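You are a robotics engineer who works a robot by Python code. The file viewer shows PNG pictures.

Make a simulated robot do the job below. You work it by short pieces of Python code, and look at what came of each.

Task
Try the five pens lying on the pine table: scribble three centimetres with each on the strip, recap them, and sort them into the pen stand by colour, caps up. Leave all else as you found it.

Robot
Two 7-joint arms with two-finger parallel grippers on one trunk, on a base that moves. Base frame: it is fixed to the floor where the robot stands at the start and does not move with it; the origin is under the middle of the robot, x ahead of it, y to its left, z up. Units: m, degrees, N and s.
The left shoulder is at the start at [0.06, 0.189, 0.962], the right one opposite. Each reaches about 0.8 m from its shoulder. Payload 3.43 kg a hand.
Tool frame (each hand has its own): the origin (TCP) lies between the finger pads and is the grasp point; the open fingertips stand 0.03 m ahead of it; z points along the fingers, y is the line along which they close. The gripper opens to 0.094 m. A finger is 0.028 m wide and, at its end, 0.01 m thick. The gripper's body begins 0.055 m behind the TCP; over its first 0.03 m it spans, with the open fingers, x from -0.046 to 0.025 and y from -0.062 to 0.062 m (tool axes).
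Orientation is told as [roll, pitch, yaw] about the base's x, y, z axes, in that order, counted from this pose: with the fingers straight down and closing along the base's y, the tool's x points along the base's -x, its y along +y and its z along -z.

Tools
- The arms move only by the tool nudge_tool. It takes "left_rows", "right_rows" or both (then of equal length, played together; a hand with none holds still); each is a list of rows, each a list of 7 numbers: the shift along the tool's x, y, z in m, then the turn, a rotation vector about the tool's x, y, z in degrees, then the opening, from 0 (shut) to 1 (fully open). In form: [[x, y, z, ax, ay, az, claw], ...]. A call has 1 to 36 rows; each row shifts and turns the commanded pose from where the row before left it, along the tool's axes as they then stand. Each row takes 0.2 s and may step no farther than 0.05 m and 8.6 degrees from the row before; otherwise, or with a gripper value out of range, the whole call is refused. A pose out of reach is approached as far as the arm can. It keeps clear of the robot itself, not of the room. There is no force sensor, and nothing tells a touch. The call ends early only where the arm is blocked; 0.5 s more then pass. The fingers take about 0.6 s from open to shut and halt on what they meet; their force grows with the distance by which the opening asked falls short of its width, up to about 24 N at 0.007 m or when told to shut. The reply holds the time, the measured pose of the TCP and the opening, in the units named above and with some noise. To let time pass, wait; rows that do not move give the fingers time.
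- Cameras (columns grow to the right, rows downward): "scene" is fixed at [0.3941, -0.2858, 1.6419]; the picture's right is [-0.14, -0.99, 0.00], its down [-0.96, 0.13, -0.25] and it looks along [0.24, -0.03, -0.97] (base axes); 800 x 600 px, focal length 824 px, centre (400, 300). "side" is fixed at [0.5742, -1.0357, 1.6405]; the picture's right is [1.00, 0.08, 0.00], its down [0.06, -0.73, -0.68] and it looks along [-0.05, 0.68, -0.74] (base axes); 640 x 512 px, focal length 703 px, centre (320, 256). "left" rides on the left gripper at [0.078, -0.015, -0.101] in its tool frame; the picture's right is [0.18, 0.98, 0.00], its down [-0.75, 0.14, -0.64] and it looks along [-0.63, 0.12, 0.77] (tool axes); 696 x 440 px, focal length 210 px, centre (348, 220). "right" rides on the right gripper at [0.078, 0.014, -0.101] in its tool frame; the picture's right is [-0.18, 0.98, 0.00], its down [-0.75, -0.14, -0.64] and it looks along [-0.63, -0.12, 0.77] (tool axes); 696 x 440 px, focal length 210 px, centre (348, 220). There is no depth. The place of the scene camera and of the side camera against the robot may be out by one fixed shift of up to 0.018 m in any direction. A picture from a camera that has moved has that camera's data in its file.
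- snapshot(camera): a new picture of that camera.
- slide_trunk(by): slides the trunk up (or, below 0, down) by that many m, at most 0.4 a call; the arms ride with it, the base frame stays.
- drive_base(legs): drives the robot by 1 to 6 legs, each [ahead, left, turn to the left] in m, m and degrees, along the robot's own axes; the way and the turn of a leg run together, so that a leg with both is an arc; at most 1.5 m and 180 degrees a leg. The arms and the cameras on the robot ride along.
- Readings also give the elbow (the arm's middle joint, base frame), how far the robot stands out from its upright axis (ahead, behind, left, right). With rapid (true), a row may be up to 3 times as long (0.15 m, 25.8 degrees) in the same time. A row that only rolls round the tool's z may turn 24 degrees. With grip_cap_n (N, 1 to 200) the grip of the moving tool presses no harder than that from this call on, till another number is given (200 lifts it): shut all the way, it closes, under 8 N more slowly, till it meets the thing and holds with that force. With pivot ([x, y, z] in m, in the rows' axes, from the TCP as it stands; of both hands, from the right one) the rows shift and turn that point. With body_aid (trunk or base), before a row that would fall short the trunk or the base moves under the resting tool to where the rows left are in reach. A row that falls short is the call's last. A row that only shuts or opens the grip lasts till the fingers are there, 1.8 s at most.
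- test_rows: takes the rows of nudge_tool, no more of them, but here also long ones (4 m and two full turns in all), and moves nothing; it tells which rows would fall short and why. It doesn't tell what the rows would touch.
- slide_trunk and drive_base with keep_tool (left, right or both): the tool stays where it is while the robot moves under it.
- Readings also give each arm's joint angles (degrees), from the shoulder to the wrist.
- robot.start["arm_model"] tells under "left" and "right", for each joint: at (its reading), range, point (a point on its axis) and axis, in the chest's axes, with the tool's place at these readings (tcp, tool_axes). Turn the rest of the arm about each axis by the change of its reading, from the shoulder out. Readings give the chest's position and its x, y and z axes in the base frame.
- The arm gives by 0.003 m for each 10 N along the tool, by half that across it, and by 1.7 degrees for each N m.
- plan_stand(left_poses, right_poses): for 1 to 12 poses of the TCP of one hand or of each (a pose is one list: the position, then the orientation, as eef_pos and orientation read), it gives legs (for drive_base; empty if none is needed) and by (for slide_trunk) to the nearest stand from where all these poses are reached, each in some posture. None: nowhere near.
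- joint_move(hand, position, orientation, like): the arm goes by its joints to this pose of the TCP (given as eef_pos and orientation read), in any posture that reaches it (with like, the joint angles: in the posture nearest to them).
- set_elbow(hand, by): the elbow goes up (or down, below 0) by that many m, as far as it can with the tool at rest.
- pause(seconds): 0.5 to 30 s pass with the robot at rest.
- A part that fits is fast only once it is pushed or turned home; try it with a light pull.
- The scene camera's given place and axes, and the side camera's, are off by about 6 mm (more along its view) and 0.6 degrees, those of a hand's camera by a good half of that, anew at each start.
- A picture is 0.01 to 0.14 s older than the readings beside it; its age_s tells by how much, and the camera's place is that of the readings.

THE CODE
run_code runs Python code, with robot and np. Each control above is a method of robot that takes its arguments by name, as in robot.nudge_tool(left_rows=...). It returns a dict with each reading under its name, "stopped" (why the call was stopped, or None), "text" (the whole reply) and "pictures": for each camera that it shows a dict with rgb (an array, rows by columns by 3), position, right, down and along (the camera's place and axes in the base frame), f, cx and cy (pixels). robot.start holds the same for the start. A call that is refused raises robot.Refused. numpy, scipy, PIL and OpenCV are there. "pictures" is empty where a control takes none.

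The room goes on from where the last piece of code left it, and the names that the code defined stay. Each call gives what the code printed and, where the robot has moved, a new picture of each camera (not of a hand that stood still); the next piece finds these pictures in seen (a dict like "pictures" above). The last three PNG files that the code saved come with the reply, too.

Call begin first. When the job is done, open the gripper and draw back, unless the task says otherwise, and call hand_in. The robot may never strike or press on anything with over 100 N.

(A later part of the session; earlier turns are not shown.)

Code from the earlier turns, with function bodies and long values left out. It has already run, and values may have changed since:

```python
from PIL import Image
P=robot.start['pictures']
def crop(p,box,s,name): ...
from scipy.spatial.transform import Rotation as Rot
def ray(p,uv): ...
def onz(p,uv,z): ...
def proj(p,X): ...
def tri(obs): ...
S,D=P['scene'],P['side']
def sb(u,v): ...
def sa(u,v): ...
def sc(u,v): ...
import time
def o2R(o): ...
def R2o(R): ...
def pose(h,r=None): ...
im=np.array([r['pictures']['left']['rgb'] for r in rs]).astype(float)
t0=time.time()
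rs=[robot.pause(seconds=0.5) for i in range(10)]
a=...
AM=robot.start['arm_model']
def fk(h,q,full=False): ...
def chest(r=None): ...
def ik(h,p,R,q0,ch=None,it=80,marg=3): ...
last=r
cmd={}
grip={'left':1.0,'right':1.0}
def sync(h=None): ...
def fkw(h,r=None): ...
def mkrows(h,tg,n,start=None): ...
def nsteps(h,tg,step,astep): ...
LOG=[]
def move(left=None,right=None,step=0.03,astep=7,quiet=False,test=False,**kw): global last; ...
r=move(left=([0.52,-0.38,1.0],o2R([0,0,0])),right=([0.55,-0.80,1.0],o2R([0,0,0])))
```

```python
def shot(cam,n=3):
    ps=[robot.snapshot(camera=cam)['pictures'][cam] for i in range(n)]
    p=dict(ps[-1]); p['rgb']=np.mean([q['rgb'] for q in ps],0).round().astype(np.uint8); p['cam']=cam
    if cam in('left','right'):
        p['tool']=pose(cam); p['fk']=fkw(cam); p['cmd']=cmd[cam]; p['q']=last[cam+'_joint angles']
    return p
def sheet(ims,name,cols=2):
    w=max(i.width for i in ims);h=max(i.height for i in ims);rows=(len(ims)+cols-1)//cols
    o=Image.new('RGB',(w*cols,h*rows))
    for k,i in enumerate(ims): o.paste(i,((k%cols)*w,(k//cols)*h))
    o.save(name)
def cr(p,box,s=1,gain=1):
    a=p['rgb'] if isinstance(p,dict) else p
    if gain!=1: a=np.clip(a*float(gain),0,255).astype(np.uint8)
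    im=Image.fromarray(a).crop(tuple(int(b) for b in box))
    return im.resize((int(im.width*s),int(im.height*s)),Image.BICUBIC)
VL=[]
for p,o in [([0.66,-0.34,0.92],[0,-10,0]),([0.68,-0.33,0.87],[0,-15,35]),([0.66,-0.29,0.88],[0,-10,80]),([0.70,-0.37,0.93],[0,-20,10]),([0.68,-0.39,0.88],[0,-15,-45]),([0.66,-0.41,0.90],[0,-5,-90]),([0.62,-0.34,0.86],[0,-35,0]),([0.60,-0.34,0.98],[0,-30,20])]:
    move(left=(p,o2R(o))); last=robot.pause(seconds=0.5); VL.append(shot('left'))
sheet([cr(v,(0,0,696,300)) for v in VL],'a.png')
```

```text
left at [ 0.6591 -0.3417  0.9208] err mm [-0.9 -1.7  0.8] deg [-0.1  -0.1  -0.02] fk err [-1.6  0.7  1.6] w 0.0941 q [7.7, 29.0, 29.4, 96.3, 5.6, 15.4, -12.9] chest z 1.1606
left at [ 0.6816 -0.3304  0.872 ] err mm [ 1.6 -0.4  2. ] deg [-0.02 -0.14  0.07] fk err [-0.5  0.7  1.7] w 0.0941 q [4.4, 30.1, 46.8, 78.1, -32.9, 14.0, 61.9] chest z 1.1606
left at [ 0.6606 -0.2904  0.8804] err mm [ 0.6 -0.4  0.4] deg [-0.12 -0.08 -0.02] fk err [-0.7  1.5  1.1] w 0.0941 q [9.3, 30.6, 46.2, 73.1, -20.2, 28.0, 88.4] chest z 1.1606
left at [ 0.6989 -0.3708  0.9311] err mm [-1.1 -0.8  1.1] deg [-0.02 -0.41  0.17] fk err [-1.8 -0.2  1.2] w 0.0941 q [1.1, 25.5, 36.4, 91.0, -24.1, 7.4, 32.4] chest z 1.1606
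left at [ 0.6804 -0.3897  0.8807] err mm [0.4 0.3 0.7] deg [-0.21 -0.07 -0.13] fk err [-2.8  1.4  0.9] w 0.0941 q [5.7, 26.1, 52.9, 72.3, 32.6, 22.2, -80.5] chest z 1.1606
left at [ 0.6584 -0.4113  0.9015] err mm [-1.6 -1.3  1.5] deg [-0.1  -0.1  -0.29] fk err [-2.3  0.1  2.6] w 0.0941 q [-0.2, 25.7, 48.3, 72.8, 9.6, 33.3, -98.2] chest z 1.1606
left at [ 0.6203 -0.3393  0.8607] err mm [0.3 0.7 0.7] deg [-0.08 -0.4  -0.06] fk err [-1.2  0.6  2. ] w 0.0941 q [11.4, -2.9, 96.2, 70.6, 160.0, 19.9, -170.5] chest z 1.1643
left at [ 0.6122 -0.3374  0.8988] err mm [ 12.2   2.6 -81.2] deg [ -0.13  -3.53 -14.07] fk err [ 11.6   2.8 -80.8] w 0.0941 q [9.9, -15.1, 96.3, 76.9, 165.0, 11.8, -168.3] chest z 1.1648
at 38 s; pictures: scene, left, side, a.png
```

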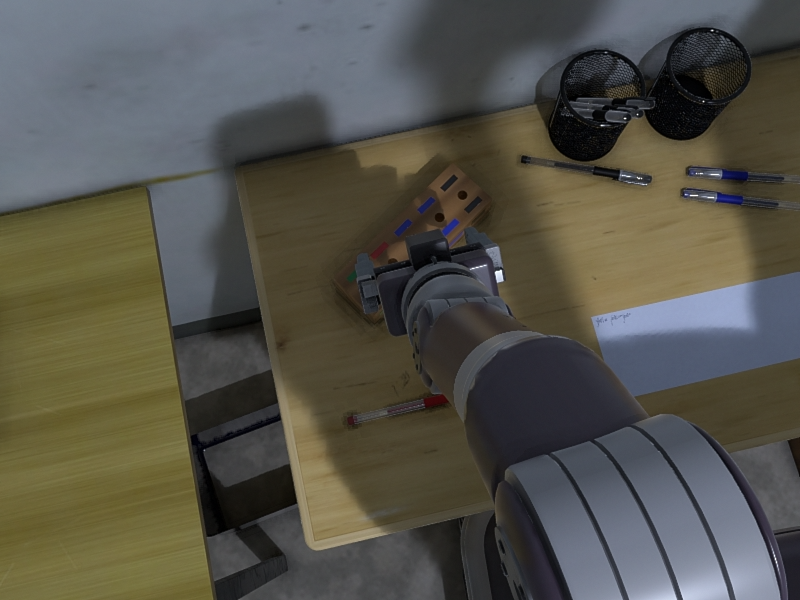

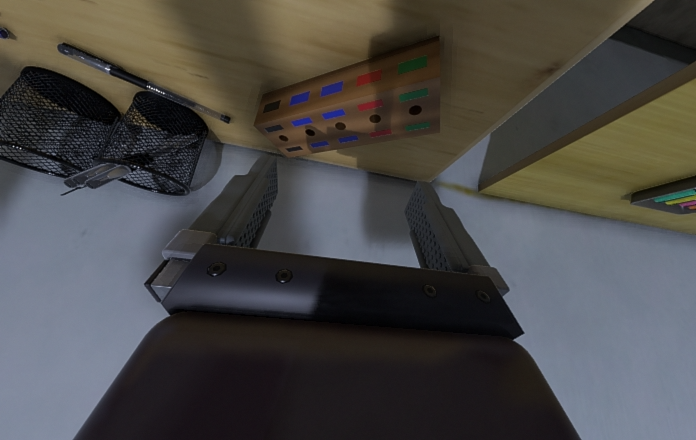

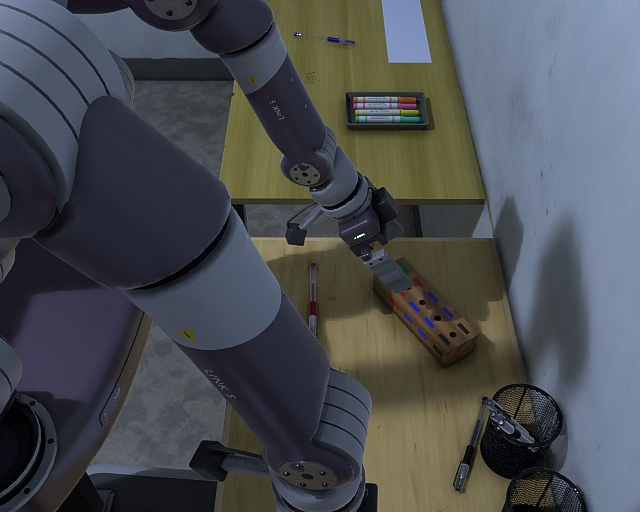

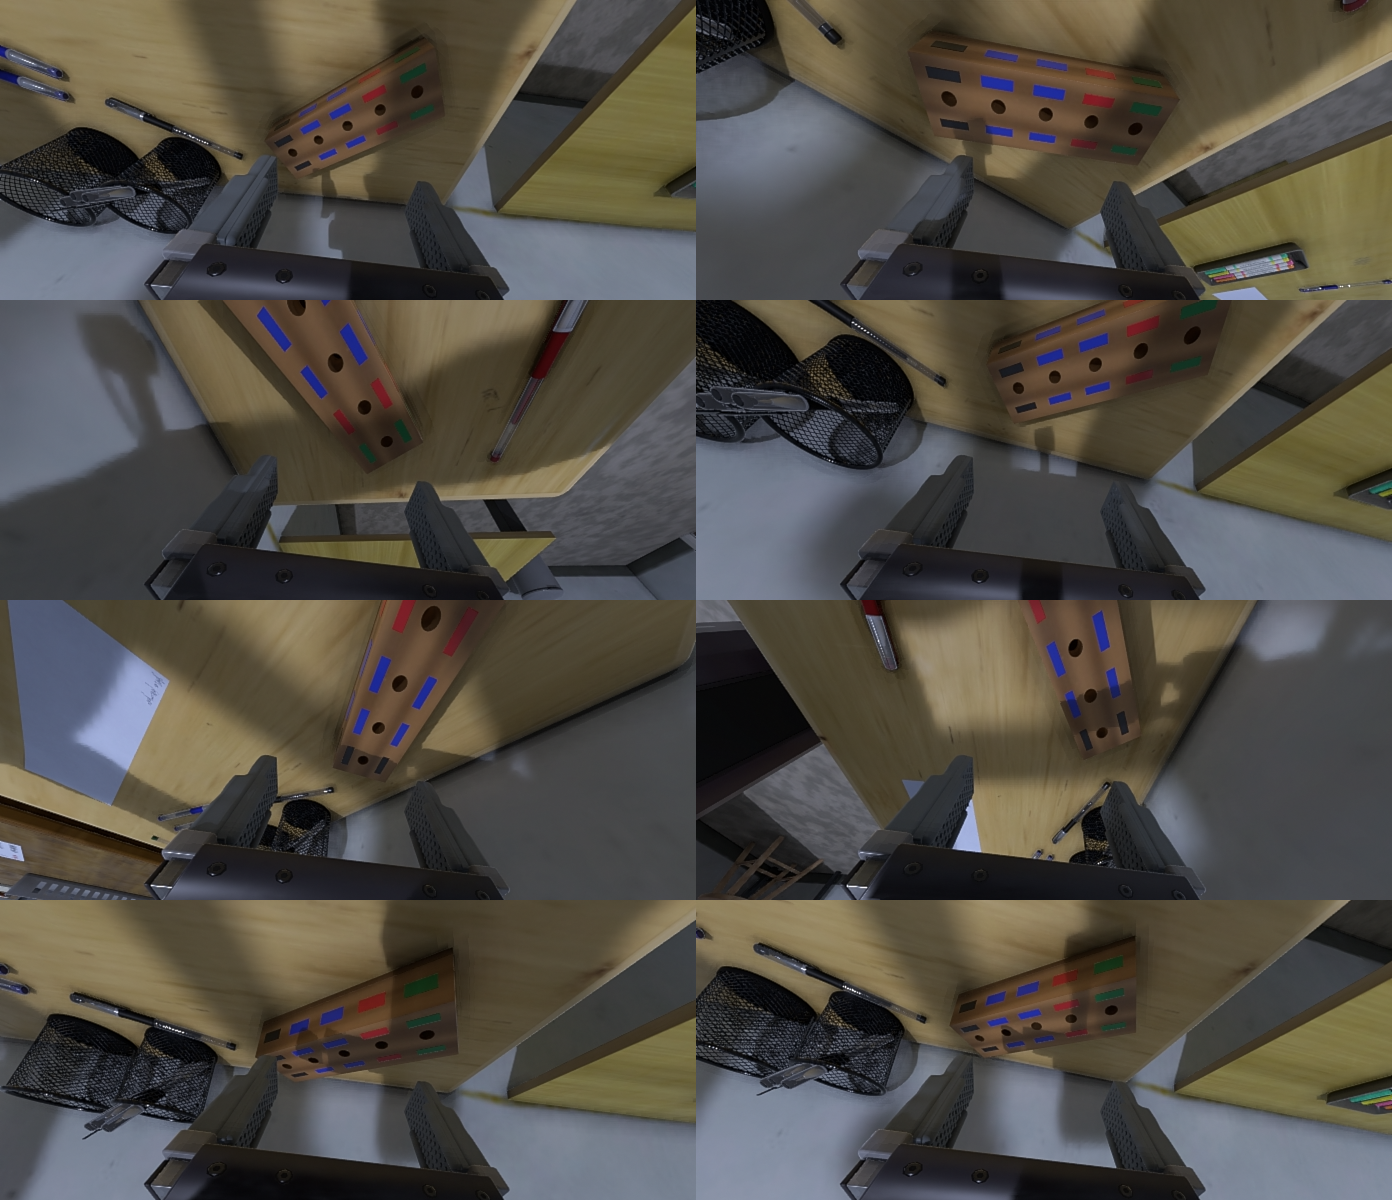

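```python
print(last['text'])
r=robot.joint_move(hand='left',position=[0.58,-0.36,0.98],orientation=[0,0,0],like=[2,15,30,105,0,28,0]); print(r['text']); last=r
cmd['left']=(np.array([0.58,-0.36,0.98]),o2R([0,0,0]))
print(list(r.keys()))
for i in range(5):
    r=move(left=(cmd['left'][0]+[0,0,0.0],cmd['left'][1]),right=cmd['right'])
print(list(r.keys()))
```

```text
time: 37.7
left_eef_pos: [0.6123, -0.3374, 0.8988]
left_orientation: [-1.1, -33.4, 6.5]
left_grip_width: 0.0941
left_joint angles: [9.9, -15.1, 96.3, 76.8, 165.0, 11.8, -168.3]
left_elbow: [0.3655, -0.3684, 1.3081]
right_eef_pos: [0.5489, -0.7973, 1.0018]
right_orientation: [0.3, -0.1, 0.0]
right_grip_width: 0.0941
right_joint angles: [5.9, 19.4, 8.1, 128.1, 0.4, 24.3, -6.2]
right_elbow: [0.4062, -0.7849, 1.4394]
trunk travel left (down, up): [-0.733, 0.257]
robot x, y, heading: [0.1911, -0.581, -0.3]
stands out: [0.458, 0.23, 0.305, 0.281]
chest position: [0.1899, -0.579, 1.1648]
chest axes: [[1.0, 0.0002, -0.0011], [-0.0002, 1.0, 0.0], [0.0011, 0.0, 1.0]]
time: 40.9
left_eef_pos: [0.5811, -0.3602, 0.9806]
left_orientation: [-0.1, 0.2, 0.2]
left_grip_width: 0.0941
left_joint angles: [5.4, 11.7, 35.9, 104.0, 0.2, 28.5, -5.5]
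left_elbow: [0.4186, -0.3742, 1.4065]
right_eef_pos: [0.5489, -0.7972, 1.0016]
right_orientation: [0.3, -0.1, 0.0]
right_grip_width: 0.0941
right_joint angles: [5.9, 14.5, 18.4, 122.3, 0.4, 24.6, -6.2]
right_elbow: [0.4045, -0.785, 1.4405]
trunk travel left (down, up): [-0.733, 0.257]
robot x, y, heading: [0.1911, -0.581, -0.3]
stands out: [0.438, 0.23, 0.282, 0.281]
chest position: [0.1905, -0.58, 1.1695]
chest axes: [[1.0, 0.0002, -0.0015], [-0.0002, 1.0, 0.0], [0.0015, 0.0, 1.0]]
['stopped', 'text', 'time', 'left_eef_pos', 'left_orientation', 'left_grip_width', 'left_joint angles', 'left_elbow', 'right_eef_pos', 'right_orientation', 'right_grip_width', 'right_joint angles', 'right_elbow', 'trunk travel left (down, up)', 'robot x, y, heading', 'stands out', 'chest position', 'chest axes', 'pictures']
left at [ 0.5809 -0.3602  0.9807] err mm [ 0.9 -0.2  0.7] deg [-0.1  0.2  0.2] fk err [-0.8  0.   0.1] w 0.0941 q [5.3, 11.7, 35.9, 104.0, 0.2, 28.6, -5.4] chest z 1.1695
right at [ 0.5487 -0.7972  1.0017] err mm [-1.3  2.8  1.7] deg [ 0.3 -0.1  0. ] fk err [-2.2  1.8  1.9] w 0.0941 q [5.9, 14.5, 18.4, 122.4, 0.4, 24.6, -6.2] chest z 1.1695
left at [ 0.581  -0.3603  0.9806] err mm [ 1.  -0.3  0.6] deg [-0.1  0.2  0.2] fk err [-0.8  0.2  0.1] w 0.0941 q [5.3, 11.7, 35.9, 104.0, 0.1, 28.6, -5.4] chest z 1.1695
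right at [ 0.5488 -0.7972  1.0016] err mm [-1.2  2.8  1.6] deg [ 0.3 -0.1  0. ] fk err [-1.4  1.7  2.1] w 0.0941 q [5.9, 14.5, 18.4, 122.3, 0.4, 24.6, -6.2] chest z 1.1695
left at [ 0.5809 -0.3603  0.9806] err mm [ 0.9 -0.3  0.6] deg [-0.1  0.2  0.2] fk err [-0.8  0.   0.1] w 0.0941 q [5.3, 11.7, 35.9, 104.0, 0.2, 28.6, -5.4] chest z 1.1695
right at [ 0.5488 -0.7972  1.0017] err mm [-1.2  2.8  1.7] deg [ 0.3 -0.1  0. ] fk err [-2.2  1.8  1.9] w 0.0941 q [5.9, 14.5, 18.4, 122.4, 0.4, 24.6, -6.2] chest z 1.1695
left at [ 0.581  -0.3603  0.9806] err mm [ 1.  -0.3  0.6] deg [-0.1  0.2  0.2] fk err [-0.8  0.   0.1] w 0.0941 q [5.3, 11.7, 35.9, 104.0, 0.2, 28.6, -5.4] chest z 1.1695
right at [ 0.5488 -0.7972  1.0016] err mm [-1.2  2.8  1.6] deg [ 0.3 -0.1  0. ] fk err [-1.4  1.7  2.2] w 0.0941 q [5.9, 14.5, 18.4, 122.3, 0.4, 24.6, -6.2] chest z 1.1695
left at [ 0.5809 -0.3603  0.9806] err mm [ 0.9 -0.3  0.6] deg [-0.1  0.2  0.2] fk err [-0.8  0.   0.1] w 0.0941 q [5.3, 11.7, 35.9, 104.0, 0.2, 28.6, -5.4] chest z 1.1695
right at [ 0.5488 -0.7972  1.0017] err mm [-1.2  2.8  1.7] deg [ 0.3 -0.1  0. ] fk err [-2.2  1.8  1.9] w 0.0941 q [5.9, 14.5, 18.4, 122.4, 0.4, 24.6, -6.2] chest z 1.1695
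['stopped', 'text', 'time', 'left_eef_pos', 'left_orientation', 'left_grip_width', 'left_joint angles', 'left_elbow', 'right_eef_pos', 'right_orientation', 'right_grip_width', 'right_joint angles', 'right_elbow', "left joints allow a turn about the tool's z of", "right joints allow a turn about the tool's z of", 'trunk travel left (down, up)', 'robot x, y, heading', 'stands out', 'chest position', 'chest axes', 'pictures']
at 42 s; pictures: scene, left, side
```

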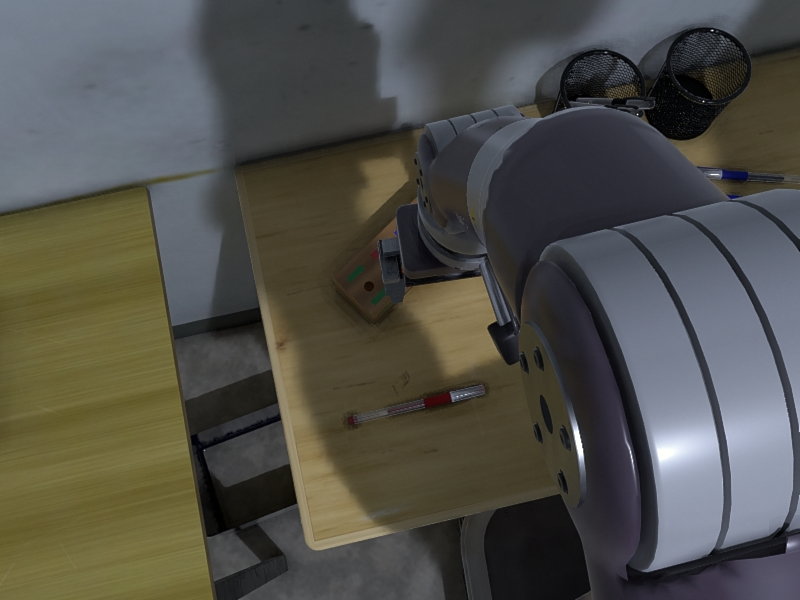

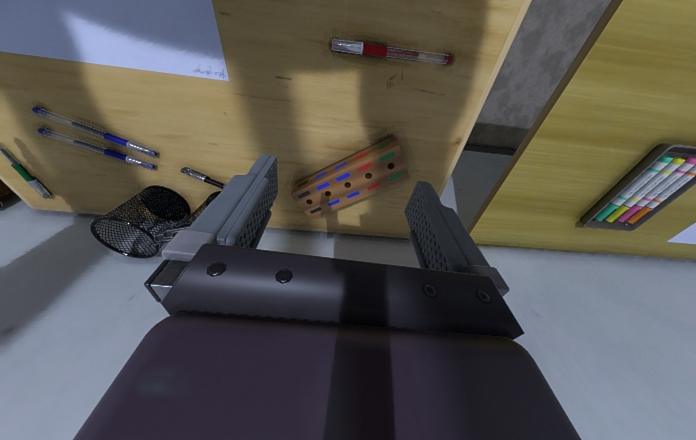

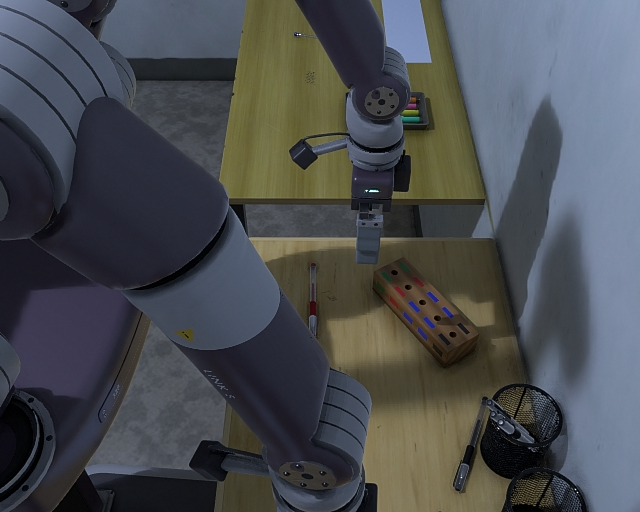

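```python
import cv2
from scipy import ndimage as ndi
from scipy.optimize import least_squares
def camR(p): return Rot.from_matrix(np.array([p['right'],p['down'],p['along']]).T).as_matrix()
MN={}
for h in ['left','right']:
    sg=-1 if h=='left' else 1
    ps=[];Rs=[]
    srcs=[(v,v['tool']) for v in VL] if h=='left' else [(P['right'],pose('right',robot.start))]
    for v,(tp,tR) in srcs:
        ps.append(tR.T@(v['position']-tp)); Rs.append(tR.T@camR(v))
    MN[h]=(np.mean(ps,0),Rot.from_matrix(Rs).mean().as_matrix()); print(h,np.array(ps),MN[h][1].T)
def mkcam(v,tp=None,m=None):
    tp=tp or v['tool']; m=m or MC[v['cam']]
    R=tp[1]@m[1]; q=dict(v); q.update(position=tp[0]+tp[1]@m[0],right=R[:,0],down=R[:,1],along=R[:,2]); return q
MC=dict(MN)
def projN(p,X):
    v=np.asarray(X)-p['position']; z=v@p['along']
    return np.stack([p['cx']+p['f']*(v@p['right'])/z, p['cy']+p['f']*(v@p['down'])/z],-1)
PO=0.0  # pixel index = coordinate - 0.5
def rect(p,c,ex,ey,w,h,res=0.0002):
    nx,ny=int(round(w/res)),int(round(h/res))
    a=(np.arange(nx)+.5-nx/2)*res;b=(np.arange(ny)+.5-ny/2)*res
    X=np.array(c)+a[None,:,None]*np.array(ex)+b[:,None,None]*np.array(ey)
    uv=projN(p,X).astype(np.float32)-0.5
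    return cv2.remap(p['rgb'],uv[...,0],uv[...,1],cv2.INTER_CUBIC,borderValue=0),X
ea=np.array([0.7208-0.6323,-0.4+0.2843,0]);ea/=np.linalg.norm(ea); eb=np.cross(ea,[0,0,1])
c0=np.array([0.6763,-0.3421,0.79])
ims=[Image.fromarray(rect(v,c0,ea,eb,0.21,0.085,0.0003)[0]) for v in VL+[S,D]]
sheet(ims,'a.png')
```

```text
left [[ 0.0775 -0.0138 -0.1013]
 [ 0.0783 -0.0139 -0.1017]
 [ 0.078  -0.0134 -0.1001]
 [ 0.0782 -0.0147 -0.1008]
 [ 0.0795 -0.0151 -0.1018]
 [ 0.0783 -0.0163 -0.102 ]
 [ 0.0782 -0.0157 -0.1014]
 [ 0.0777 -0.0153 -0.1011]] [[ 0.1836  0.983  -0.0003]
 [-0.7535  0.1405 -0.6422]
 [-0.6313  0.1181  0.7665]]
right [[ 0.0755  0.0149 -0.1007]] [[-0.1861  0.9825 -0.0018]
 [-0.7514 -0.1435 -0.6441]
 [-0.6331 -0.1185  0.7649]]
at 42 s; pictures: a.png
```

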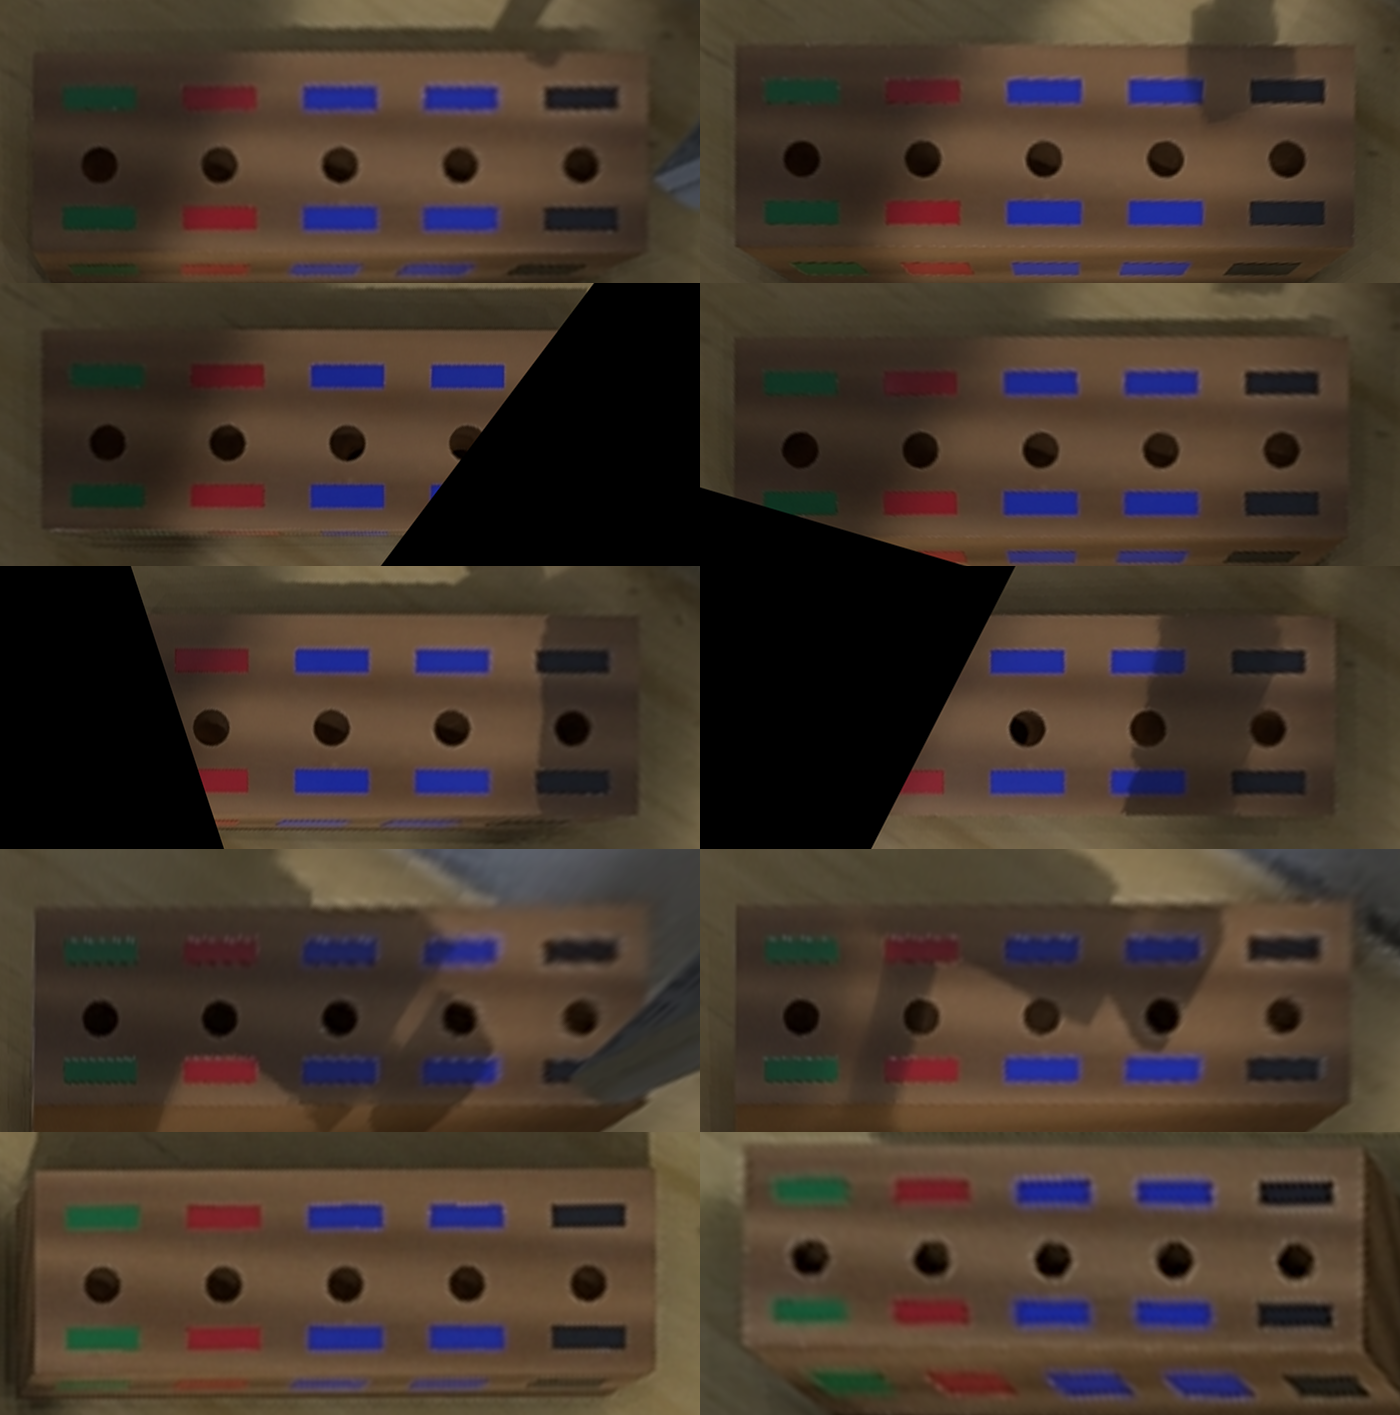

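```python
def move(left=None,right=None,step=0.03,astep=7,quiet=False,test=False,tol=0.007,**kw):
    global last
    T={h:(np.array(t[0],float),t[1],*t[2:]) for h,t in (('left',left),('right',right)) if t is not None}
    n=max(nsteps(h,t,step,astep) for h,t in T.items())
    rows={h:mkrows(h,t,n) for h,t in T.items()}
    if test:
        n=min(n,36); rows={h:mkrows(h,t,n) for h,t in T.items()}
        r=robot.test_rows(**{h+'_rows':v for h,v in rows.items()}); print(r['text']); return r
    for i in range(0,n,36):
        r=robot.nudge_tool(**{h+'_rows':v[i:i+36] for h,v in rows.items()},**kw); last=r
        if r['stopped']:
            print('STOPPED',r['stopped']); print(r['text']); sync(); raise RuntimeError('stopped')
    for h,t in T.items():
        cmd[h]=(t[0],t[1])
        if len(t)>2 and t[2] is not None: grip[h]=t[2]
        p,R=pose(h); e=(p-t[0])*1000; ea=np.degrees(Rot.from_matrix(R@t[1].T).as_rotvec())
        LOG.append((h,t[0],t[1],r[h+'_joint angles'],p,R,r['chest position'],r['trunk travel left (down, up)']))
        if not quiet: print(h,p,'err',e.round(1),ea.round(1),'w',r[h+'_grip_width'],'q',np.round(r[h+'_joint angles']).astype(int),'cz',r['chest position'][2])
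        if np.linalg.norm(e)>tol*1000 or np.linalg.norm(ea)>2 or 'short' in r['text']:
            print(r['text']); raise RuntimeError('fell short')
    return r
def jmove(h,p,R,like=None):
    global last
    if like is None:
        like,e=ik(h,p,R,last[h+'_joint angles'])
    r=robot.joint_move(hand=h,position=[float(x) for x in p],orientation=[float(x) for x in R2o(R)],like=[float(x) for x in like]); last=r
    cmd[h]=(np.array(p,float),R); pp,RR=pose(h)
    print('J',h,pp,'err',((pp-p)*1000).round(1),np.degrees(Rot.from_matrix(RR@R.T).as_rotvec()).round(1),'q',np.round(r[h+'_joint angles']).astype(int),'cz',r['chest position'][2],r['stopped'])
    if r['stopped']: print(r['text']); sync(); raise RuntimeError('stopped')
    return r
def pathq(h,tgs,q0=None,start=None,ch=None):
    q=np.array(q0 if q0 is not None else last[h+'_joint angles'],float); p0,Ra=start or cmd[h]
    for p1,Rb in tgs:
        p1=np.array(p1,float);rv=Rot.from_matrix(Ra.T@Rb).as_rotvec();me=0;m6=999
        for i in range(1,13):
            q,e=ik(h,p0+(p1-p0)*i/12,Ra@Rot.from_rotvec(rv*i/12).as_matrix(),q,ch=ch);me=max(me,e);m6=min(m6,abs(q[5]))
        print('  ',p1,R2o(Rb).round(),q.round(),'maxerr %.4f min|j6| %.0f'%(me,m6)); p0,Ra=p1,Rb
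    return q
TR=[([0.58,-0.62,0.95],[0,-5,45]),([0.62,-0.45,0.93],[0,-10,50]),([0.64,-0.42,0.88],[0,-15,60]),([0.62,-0.42,0.90],[15,0,0]),([0.60,-0.44,0.90],[20,0,-50]),([0.60,-0.50,0.90],[0,0,0]),([0.63,-0.62,0.86],[0,0,0]),([0.66,-0.76,0.86],[0,0,0]),([0.70,-0.86,0.88],[0,0,-30]),([0.58,-0.70,0.88],[0,0,80])]
pathq('right',[(p,o2R(o)) for p,o in TR])
```

```text
[ 0.58 -0.62  0.95] [ 0. -5. 45.] [-23.  27.  21. 111.   6.  17. -28.] maxerr 0.0000 min|j6| 17
   [ 0.62 -0.45  0.93] [ -0. -10.  50.] [-40.  46.  13.  86.   4.  26. -14.] maxerr 0.0000 min|j6| 18
   [ 0.64 -0.42  0.88] [  0. -15.  60.] [-40.  56.  13.  76.  15.  21. -34.] maxerr 0.0001 min|j6| 21
   [ 0.62 -0.42  0.9 ] [15.  0.  0.] [-38.  55.  10.  80.  25.  28.  17.] maxerr 0.0001 min|j6| 22
   [ 0.6  -0.44  0.9 ] [ 20.   0. -50.] [-44.  50.   8. 100. -23.   3. 117.] maxerr 0.0001 min|j6| 3
   [ 0.6 -0.5  0.9] [0. 0. 0.] [-37.  59.  -8. 101.   0.  29.  37.] maxerr 0.0001 min|j6| 4
   [ 0.63 -0.62  0.86] [0. 0. 0.] [-21.  60.  -5. 106.   0.  19.  21.] maxerr 0.0002 min|j6| 19
   [ 0.66 -0.76  0.86] [0. 0. 0.] [ -1.  60.  -5. 105.   0.  19.   1.] maxerr 0.0002 min|j6| 18
   [ 0.7  -0.86  0.88] [  0.   0. -30.] [12. 64. -9. 94.  0. 30. 18.] maxerr 0.0002 min|j6| 20
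   [ 0.58 -0.7   0.88] [ 0.  0. 80.] [-12.  50.  -0. 122.   0.   8. -69.] maxerr 0.0000 min|j6| 8
at 42 s; pictures: none, as the robot has not moved
```

```python
move(left=([0.45,-0.15,1.02],o2R([0,0,0])))
TR=[([0.58,-0.62,0.95],[0,-5,45]),([0.62,-0.45,0.93],[0,-10,50]),([0.66,-0.38,0.88],[0,-15,70]),([0.62,-0.42,0.89],[15,0,0]),([0.62,-0.42,0.91],[0,0,-40]),([0.62,-0.50,0.90],[0,0,0]),([0.65,-0.62,0.86],[0,0,0]),([0.69,-0.76,0.86],[0,0,0]),([0.72,-0.88,0.88],[0,0,-20]),([0.64,-0.70,0.90],[0,0,80])]
VR=[]
for p,o in TR:
    move(right=(p,o2R(o))); last=robot.pause(seconds=0.5); VR.append(shot('right'))
sheet([cr(v,(0,0,696,280)) for v in VR],'a.png')
```

```text
left [ 0.4506 -0.1494  1.0211] err [0.6 0.6 1.1] [-0.2  0.2  0.2] w 0.0941 q [ 50   3  33 109   0  35 -50] cz 1.1628
right [ 0.5779 -0.6195  0.9516] err [-2.1  0.5  1.6] [-0.1 -0.2  0.1] w 0.0941 q [-23  25  21 111   6  18 -27] cz 1.1626
right [ 0.6165 -0.4465  0.9334] err [-3.5  3.5  3.4] [-0.1 -0.  -0.1] w 0.0941 q [-40  44  14  86   3  27 -12] cz 1.1616
right [ 0.6573 -0.3776  0.8829] err [-2.7  2.4  2.9] [-0.2  0.1  0.2] w 0.0941 q [-41  63   9  64  14  32 -40] cz 1.1616
right [ 0.6163 -0.4185  0.8919] err [-3.7  1.5  1.9] [ 0.1 -0.1  0. ] w 0.0941 q [-39  53  13  79  25  28  17] cz 1.1616
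right [ 0.6158 -0.42    0.912 ] err [-4.2  0.   2. ] [-0.2 -0.5  0.1] w 0.0941 q [-44  57   6  73   0  44  84] cz 1.1616
right [ 0.6164 -0.5006  0.9008] err [-3.6 -0.6  0.8] [ 0.3 -0.2  0.2] w 0.0941 q [-36  49  12  86   0  33  36] cz 1.1623
right [ 0.6458 -0.6199  0.8626] err [-4.2  0.1  2.6] [ 0.3 -0.2  0. ] w 0.0941 q [-20  49  17  90   1  24  20] cz 1.1623
right [ 0.6877 -0.7571  0.861 ] err [-2.3  2.9  1. ] [ 0.3 -0.3  0. ] w 0.0941 q [-1 51 16 86  1 27  0] cz 1.1623
right [ 0.7178 -0.8784  0.8827] err [-2.2  1.6  2.7] [ 0.4 -0.  -0. ] w 0.0941 q [14 55 12 76  1 37  6] cz 1.1622
right [ 0.637  -0.6991  0.901 ] err [-3.   0.9  1. ] [ 0.  -0.4 -0. ] w 0.0941 q [-10  38  20  98   0  23 -70] cz 1.1624
at 69 s; pictures: scene, right, left, side, a.png
```

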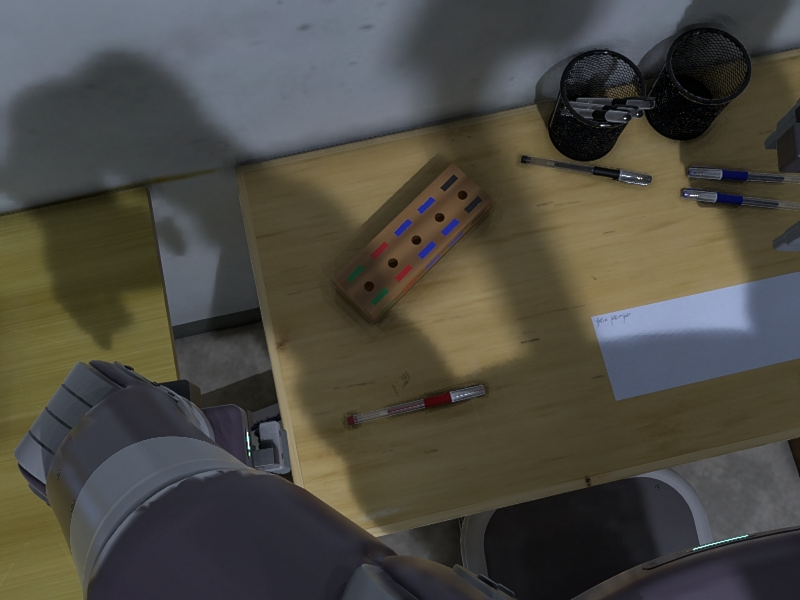

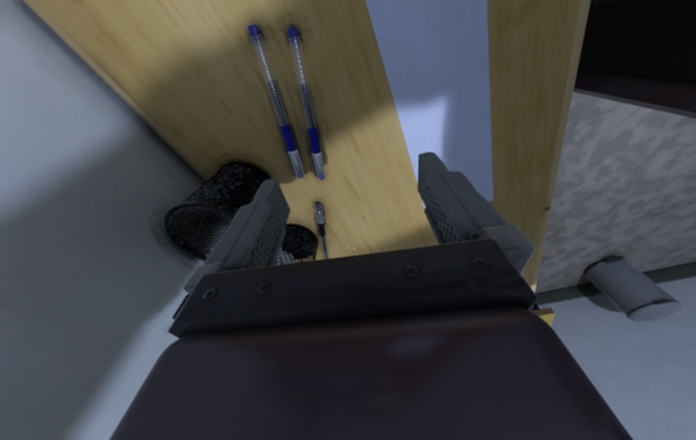

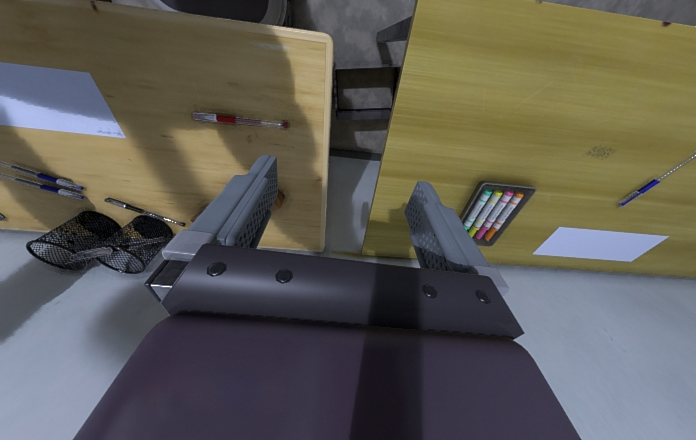

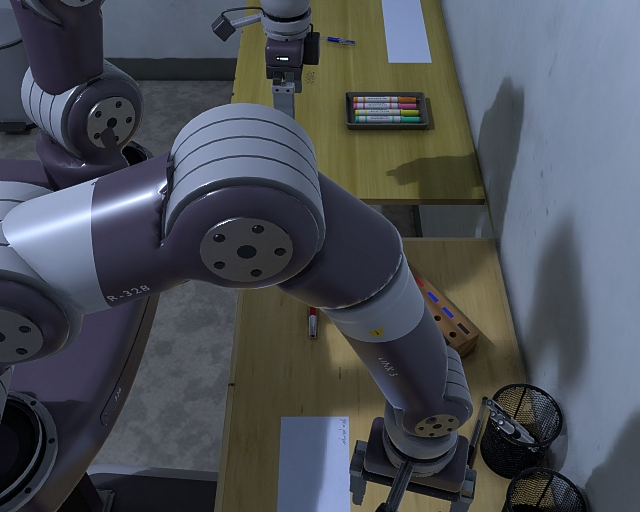

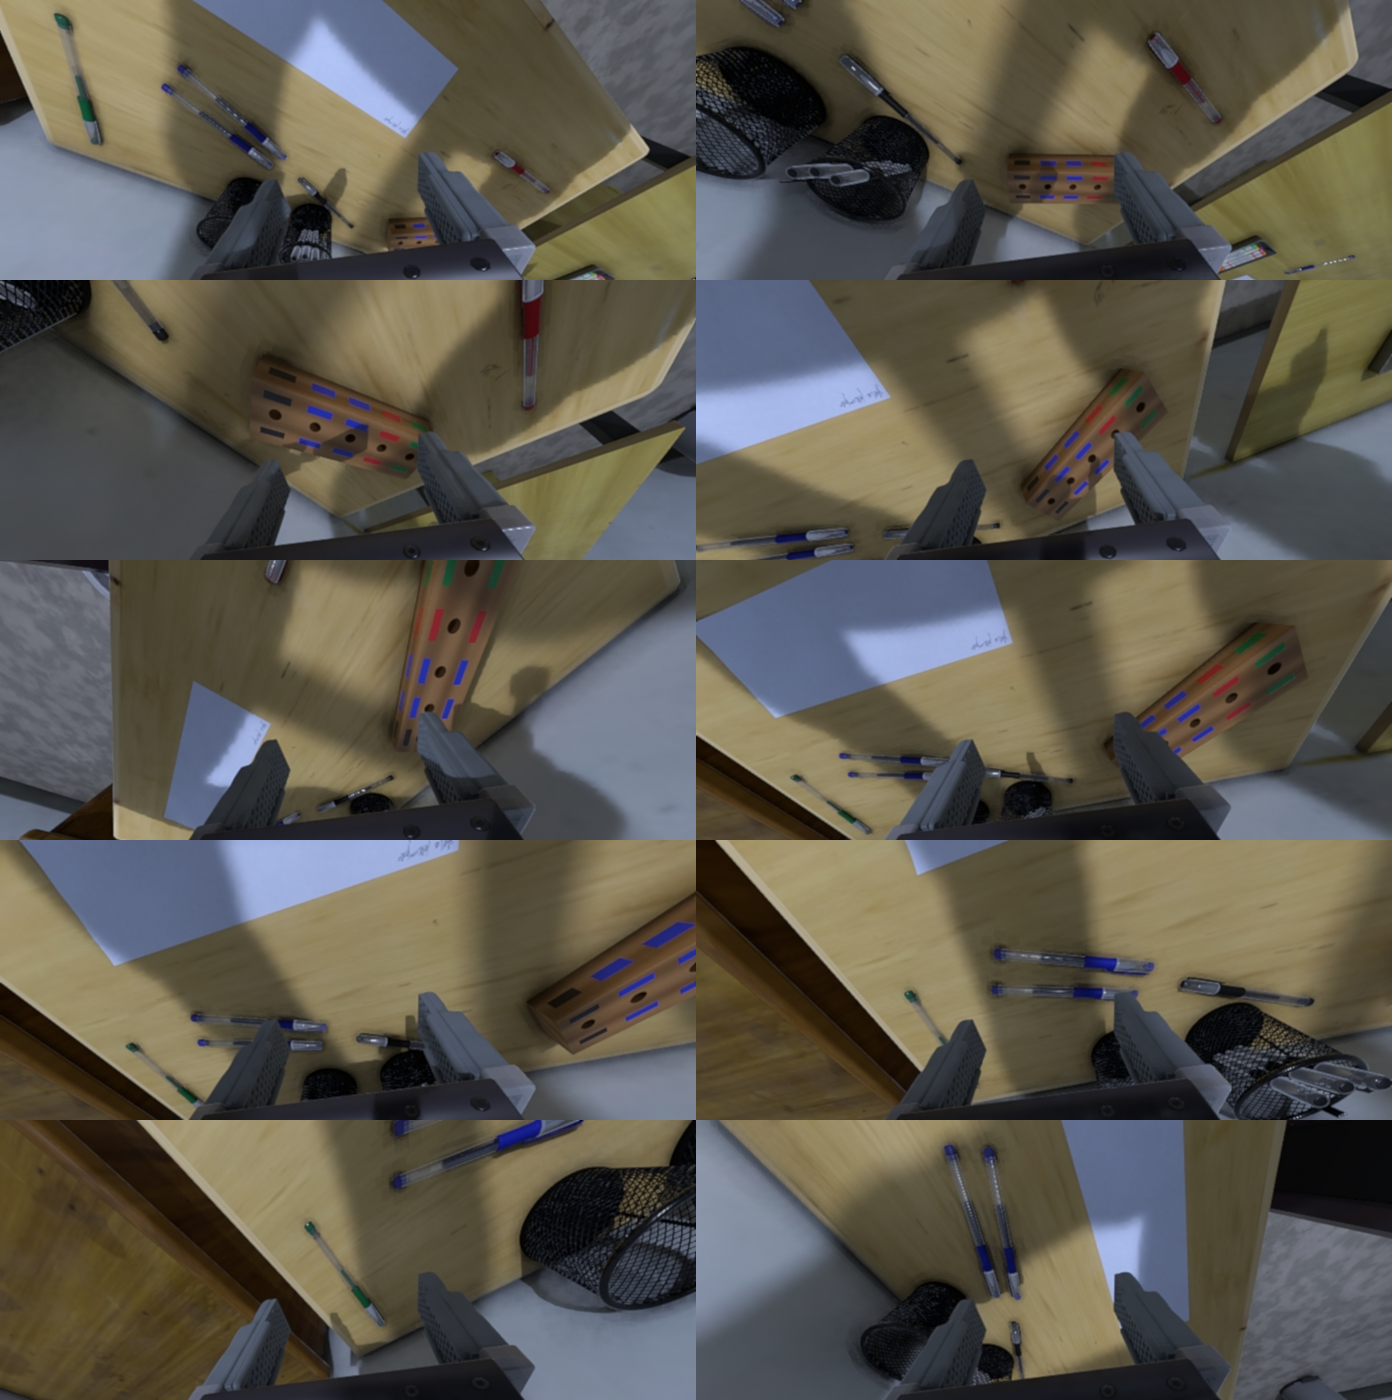

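```python
cmd['right']=(cmd['right'][0]+[-0.003,0.0013,0.002],cmd['right'][1])
S['cam']='scene';D['cam']='side'
MN['right']=(MN['left'][0]*[1,-1,1],np.diag([1,-1,1])@MN['left'][1]@np.diag([-1,1,1])); MC=dict(MN)
def avgpose(v):
    # tool pose: mean of the reading and of the pose implied by the picture's data
    m=MN[v['cam']]; R2=camR(v)@m[1].T; p2=v['position']-R2@m[0]
    R=Rot.from_matrix([v['tool'][1],R2,v['fk'][1]]).mean().as_matrix()
    return ((v['tool'][0]+p2)/2,R)
FE={}
for i in range(5):
    FE['h%d'%i]=((i-2)*0.036,0.0,'o'); FE['f%d'%i]=((i-2)*0.036,0.016,'r'); FE['b%d'%i]=((i-2)*0.036,-0.020,'r')
def gradmag(im):
    a=ndi.gaussian_filter(np.log(im.astype(float)+12),(1.0,1.0,0))
    ch=np.stack([a.mean(2),(a[...,0]-a[...,1])*1.5,(a[...,2]-a[...,1])*1.5],-1)
    gy,gx=np.gradient(ch,axis=(0,1)); return np.sqrt((gx**2+gy**2).sum(2))
def outline(kind,res):
    if kind=='o':
        t=np.linspace(0,2*np.pi,60,endpoint=False); return np.c_[np.cos(t),np.sin(t)]*0.0053/res
    a=np.linspace(-.009,.009,20);b=np.linspace(-.0025,.0025,10)
    return np.r_[np.c_[a,a*0+.0034],np.c_[a,a*0-.0034],np.c_[b*0+.011,b],np.c_[b*0-.011,b]]/res
def fingermask(cam):
    m=np.zeros((440,696),np.uint8)
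    poly={'left':[(140,290),(160,228),(228,170),(258,150),(282,150),(284,245),(400,255),(402,200),(414,176),(436,178),(460,205),(512,275),(530,340),(696,440),(0,440)],
          'right':[(165,335),(182,270),(238,203),(262,176),(282,176),(295,210),(290,258),(415,243),(414,148),(440,148),(468,170),(538,228),(560,300),(696,440),(0,440)]}[cam]
    cv2.fillPoly(m,[np.array(poly,np.int32)],1); return m
def standfeat(v,c0=c0,ea=ea,eb=eb,rng=0.009,mask=True):
    res=0.0003; im,X=rect(v,c0,ea,eb,0.23,0.10,res); G=gradmag(im)
    uv=projN(v,X); H,W=v['rgb'].shape[:2]
    ok=(uv[...,0]>3)&(uv[...,0]<W-3)&(uv[...,1]>3)&(uv[...,1]<H-3)
    if mask and v['cam'] in('left','right'):
        ok&=cv2.remap(fingermask(v['cam']),uv[...,0].astype(np.float32),uv[...,1].astype(np.float32),cv2.INTER_NEAREST)==0
    G=G*ndi.binary_erosion(ok,iterations=5); cx,cy=(im.shape[1]-1)/2,(im.shape[0]-1)/2
    allp=np.vstack([outline(k,res)+[a/res+cx,b/res+cy] for a,b,k in FE.values()])
    n=int(rng/res); Gc=np.minimum(G,0.1)
    best=max(((Gc[(allp[:,1]+dy).round().astype(int),(allp[:,0]+dx).round().astype(int)].sum(),dx,dy) for dx in range(-n,n+1) for dy in range(-n,n+1)))
    out={}
    for name,(a,b,k) in FE.items():
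        o=outline(k,res); c=np.array([a/res+cx+best[1],b/res+cy+best[2]])
        pp=(o*1.25+c).round().astype(int)
        if not ok[pp[:,1],pp[:,0]].all(): continue
        def sc_(d): return np.sqrt(ndi.map_coordinates(G,[(o+d)[:,1],(o+d)[:,0]],order=1)+1e-9).mean()
        for st,m in((1,5),(0.2,5)):
            c=max(((sc_(c+[i*st,j*st]),tuple(c+[i*st,j*st])) for i in range(-m,m+1) for j in range(-m,m+1)))[1]; c=np.array(c)
        out[name]=proj(v,c0+(c[0]-cx)*res*ea+(c[1]-cy)*res*eb)
    return out
views=VL+VR[1:7]+[S,D]
for v in views: v['feat']=standfeat(v)
print([len(v['feat']) for v in views])
# paper corners
pc={'p0':[0.575,-0.525,0.75],'p1':[0.478,-0.533,0.75],'p2':[0.50,-0.83,0.75],'p3':[0.60,-0.82,0.75]}
ims=[]
for v in VR+[VL[4],S,D]:
    ims.append(Image.fromarray(rect(v,[0.54,-0.68,0.75],[0,-1,0],[-1,0,0],0.36,0.16,0.0008)[0]))
sheet(ims,'a.png',3)
```

```text
[15, 15, 9, 14, 10, 9, 13, 15, 11, 13, 11, 7, 9, 6, 15, 15]
at 69 s; pictures: a.png
```

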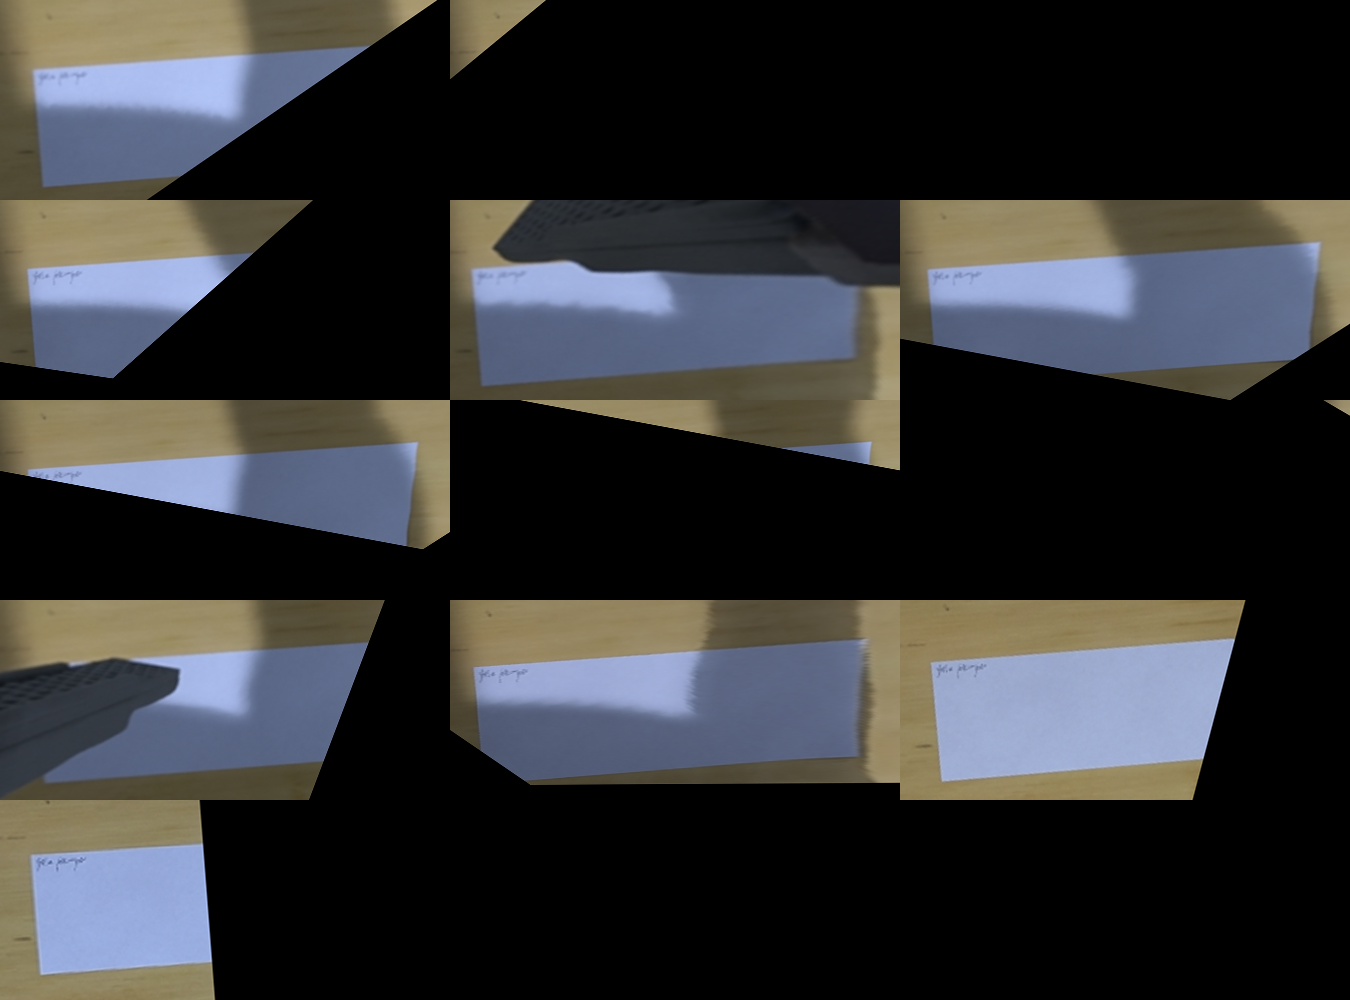

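```python
PC={'p0':np.array([0.575,-0.525,0.75]),'p1':np.array([0.481,-0.531,0.75]),'p2':np.array([0.496,-0.826,0.75]),'p3':np.array([0.596,-0.834,0.75])}
def papercorner(v,k,cp=None):
    res=0.0004; c=PC[k] if cp is None else cp
    im,X=rect(v,c,[1,0,0],[0,1,0],0.06,0.06,res); a=im.astype(float)
    ch=(a[...,2]-a[...,0])/(a.sum(2)+1); m=(ch>0.01)
    if m.sum()<500: return None
    lab,n=ndi.label(m); m=lab==np.argmax(np.bincount(lab.ravel())[1:])+1; m=ndi.binary_fill_holes(m)
    cen=np.mean(list(PC.values()),0); d=np.sign((PC[k]-cen)[:2])
    yy,xx=np.nonzero(m); i=np.argmax(xx*d[0]+yy*d[1]); x0,y0=xx[i],yy[i]
    e=m&~ndi.binary_erosion(m,border_value=1); yy,xx=np.nonzero(e); dx,dy=xx-x0,yy-y0; rr=np.hypot(dx,dy)
    s1=(rr>6)&(rr<35)&(abs(dx)>2*abs(dy)); s2=(rr>6)&(rr<35)&(abs(dy)>2*abs(dx))
    if s1.sum()<20 or s2.sum()<20: return None
    l1=np.polyfit(xx[s1],yy[s1]+.5*d[1],1); l2=np.polyfit(yy[s2],xx[s2]+.5*d[0],1)
    x=(l2[0]*l1[1]+l2[1])/(1-l2[0]*l1[0]); y=l1[0]*x+l1[1]
    return proj(v,X[0,0]+np.array([x,y,0])*res)
for v in VR:
    if 'feat' not in v: v['feat']={}
for v,ks in [(VR[0],['p0','p1']),(VR[3],['p0']),(VR[4],['p1']),(VR[5],['p0','p3']),(VR[6],['p3']),(VR[7],['p3']),(VL[4],['p0']),(S,['p0','p1']),(D,['p0','p1'])]:
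    for k in ks:
        uv=papercorner(v,k)
        if uv is not None: v['feat'][k]=uv
views=[v for v in VL+VR+[S,D] if v['feat']]
def bundle(views,src='avg',sp=0.0005,sr=0.08):
    names=sorted({k for v in views for k in v['feat']})
    X0={k:(c0+FE[k][0]*ea+FE[k][1]*eb if k in FE else PC[k]) for k in names}
    hv=[v for v in views if v['cam'] in('left','right')]
    for v in hv: v['tp']=avgpose(v)
    cams=['left','right','scene','side']
    def unpack(x):
        m={}
        for i,c in enumerate(cams):
            d=x[6*i:6*i+6]; b=MN[c] if c in MN else (P[c]['position'],camR(P[c]))
            m[c]=(b[0]+d[:3],b[1]@Rot.from_rotvec(d[3:]).as_matrix())
        X={k:X0[k]+x[24+3*i:27+3*i] for i,k in enumerate(names)}; o=24+3*len(names)
        return m,X,x[o:].reshape(-1,6)
    def f(x,rep=False):
        m,X,dv=unpack(x); r=[];j=0
        for v in views:
            if v['cam'] in MN:
                d=dv[j];j+=1; q=mkcam(v,(v['tp'][0]+d[:3],Rot.from_rotvec(d[3:]).as_matrix()@v['tp'][1]),m[v['cam']])
            else: q=mkcam(v,(np.zeros(3),np.eye(3)),m[v['cam']]); d=np.zeros(6)
            e=(projN(q,[X[k] for k in v['feat']])-np.array(list(v['feat'].values()))); r.append(e.ravel()/0.2)
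            if rep: print(v['cam'],len(e),'rms %.2f max %.2f'%(np.sqrt((e**2).mean()),abs(e).max()),(d[:3]*1000).round(1),np.degrees(d[3:]).round(2))
        r.append((dv/np.r_[[sp]*3,[np.radians(sr)]*3]).ravel())
        r.append(x[:24]/np.r_[np.tile(np.r_[[.003]*3,[.006]*3],2),np.tile(np.r_[[.012]*3,[.012]*3],2)])
        return np.concatenate(r)
    x=least_squares(f,np.zeros(24+3*len(names)+6*len(hv)),loss='soft_l1',f_scale=2,x_scale=1e-3).x
    f(x,True); print((x[:24].reshape(4,6)*np.r_[[1000]*3,[57.3]*3]).round(2))
    return unpack(x)
m,XF,dv=bundle(views)
for k,x in XF.items(): print(k,x)
```

```text
left 15 rms 0.07 max 0.23 [0.1 0.3 0.2] [ 0.03  0.01 -0.02]
left 15 rms 0.08 max 0.19 [-0.8 -0.2 -0.9] [-0.02 -0.01  0.01]
left 9 rms 0.07 max 0.18 [-0.1  0.5  0.2] [0.02 0.02 0.01]
left 14 rms 0.06 max 0.17 [ 0.3 -0.1 -0.4] [-0.01 -0.   -0.02]
left 11 rms 0.06 max 0.12 [-0.9 -0.4  0.1] [-0.04  0.02  0.05]
left 9 rms 0.07 max 0.16 [ 0.5 -0.   0.3] [-0.   -0.03  0.01]
left 13 rms 0.09 max 0.18 [-0.2 -0.1  0.2] [-0.01  0.02 -0.01]
left 15 rms 0.06 max 0.15 [ 0.3 -0.1  0.1] [ 0.02  0.01 -0.03]
right 2 rms 0.08 max 0.14 [ 0.1 -0.2 -0.2] [-0.03 -0.01 -0.01]
right 11 rms 0.13 max 0.33 [-0.2 -0.1 -0. ] [ 0.01  0.02 -0.02]
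right 13 rms 0.13 max 0.35 [ 0.4  0.  -0.2] [-0.03 -0.03 -0.05]
right 12 rms 0.10 max 0.28 [-0.3  0.2 -0.4] [-0.02  0.    0.03]
right 8 rms 0.10 max 0.33 [ 0.3 -0.1  0.4] [ 0.   -0.02  0.01]
right 11 rms 0.09 max 0.15 [0.2 0.4 0.7] [ 0.09 -0.04  0.08]
right 7 rms 0.11 max 0.19 [ 0.3 -0.1 -0.2] [-0.   -0.01 -0.05]
right 1 rms 0.01 max 0.01 [-0.2 -0.1  0. ] [-0.    0.01 -0.  ]
scene 17 rms 0.10 max 0.31 [0. 0. 0.] [0. 0. 0.]
side 17 rms 0.07 max 0.19 [0. 0. 0.] [0. 0. 0.]
[[ -1.88   1.64   1.44   0.04  -0.03   0.24]
 [ -3.21  -1.22   1.05  -0.08   0.11   0.11]
 [  0.85  -2.69  -9.32  -0.04  -0.19   0.47]
 [ -1.78   5.09 -10.92   0.06  -0.36  -0.1 ]]
b0 [ 0.6428 -0.2731  0.7896]
b1 [ 0.6645 -0.3017  0.7896]
b2 [ 0.6862 -0.3304  0.7896]
b3 [ 0.7079 -0.3592  0.7898]
b4 [ 0.7298 -0.3879  0.7899]
f0 [ 0.6142 -0.2948  0.7898]
f1 [ 0.636  -0.3234  0.7897]
f2 [ 0.6576 -0.3521  0.7898]
f3 [ 0.6793 -0.3809  0.7897]
f4 [ 0.701  -0.4096  0.7898]
h0 [ 0.6268 -0.2852  0.7898]
h1 [ 0.6487 -0.3139  0.7897]
h2 [ 0.6703 -0.3425  0.7899]
h3 [ 0.6922 -0.3712  0.7897]
h4 [ 0.7139 -0.3999  0.7897]
p0 [ 0.5682 -0.5222  0.746 ]
p1 [ 0.473  -0.53    0.7462]
p3 [ 0.5902 -0.8374  0.7475]
at 69 s; pictures: none, as the robot has not moved
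```

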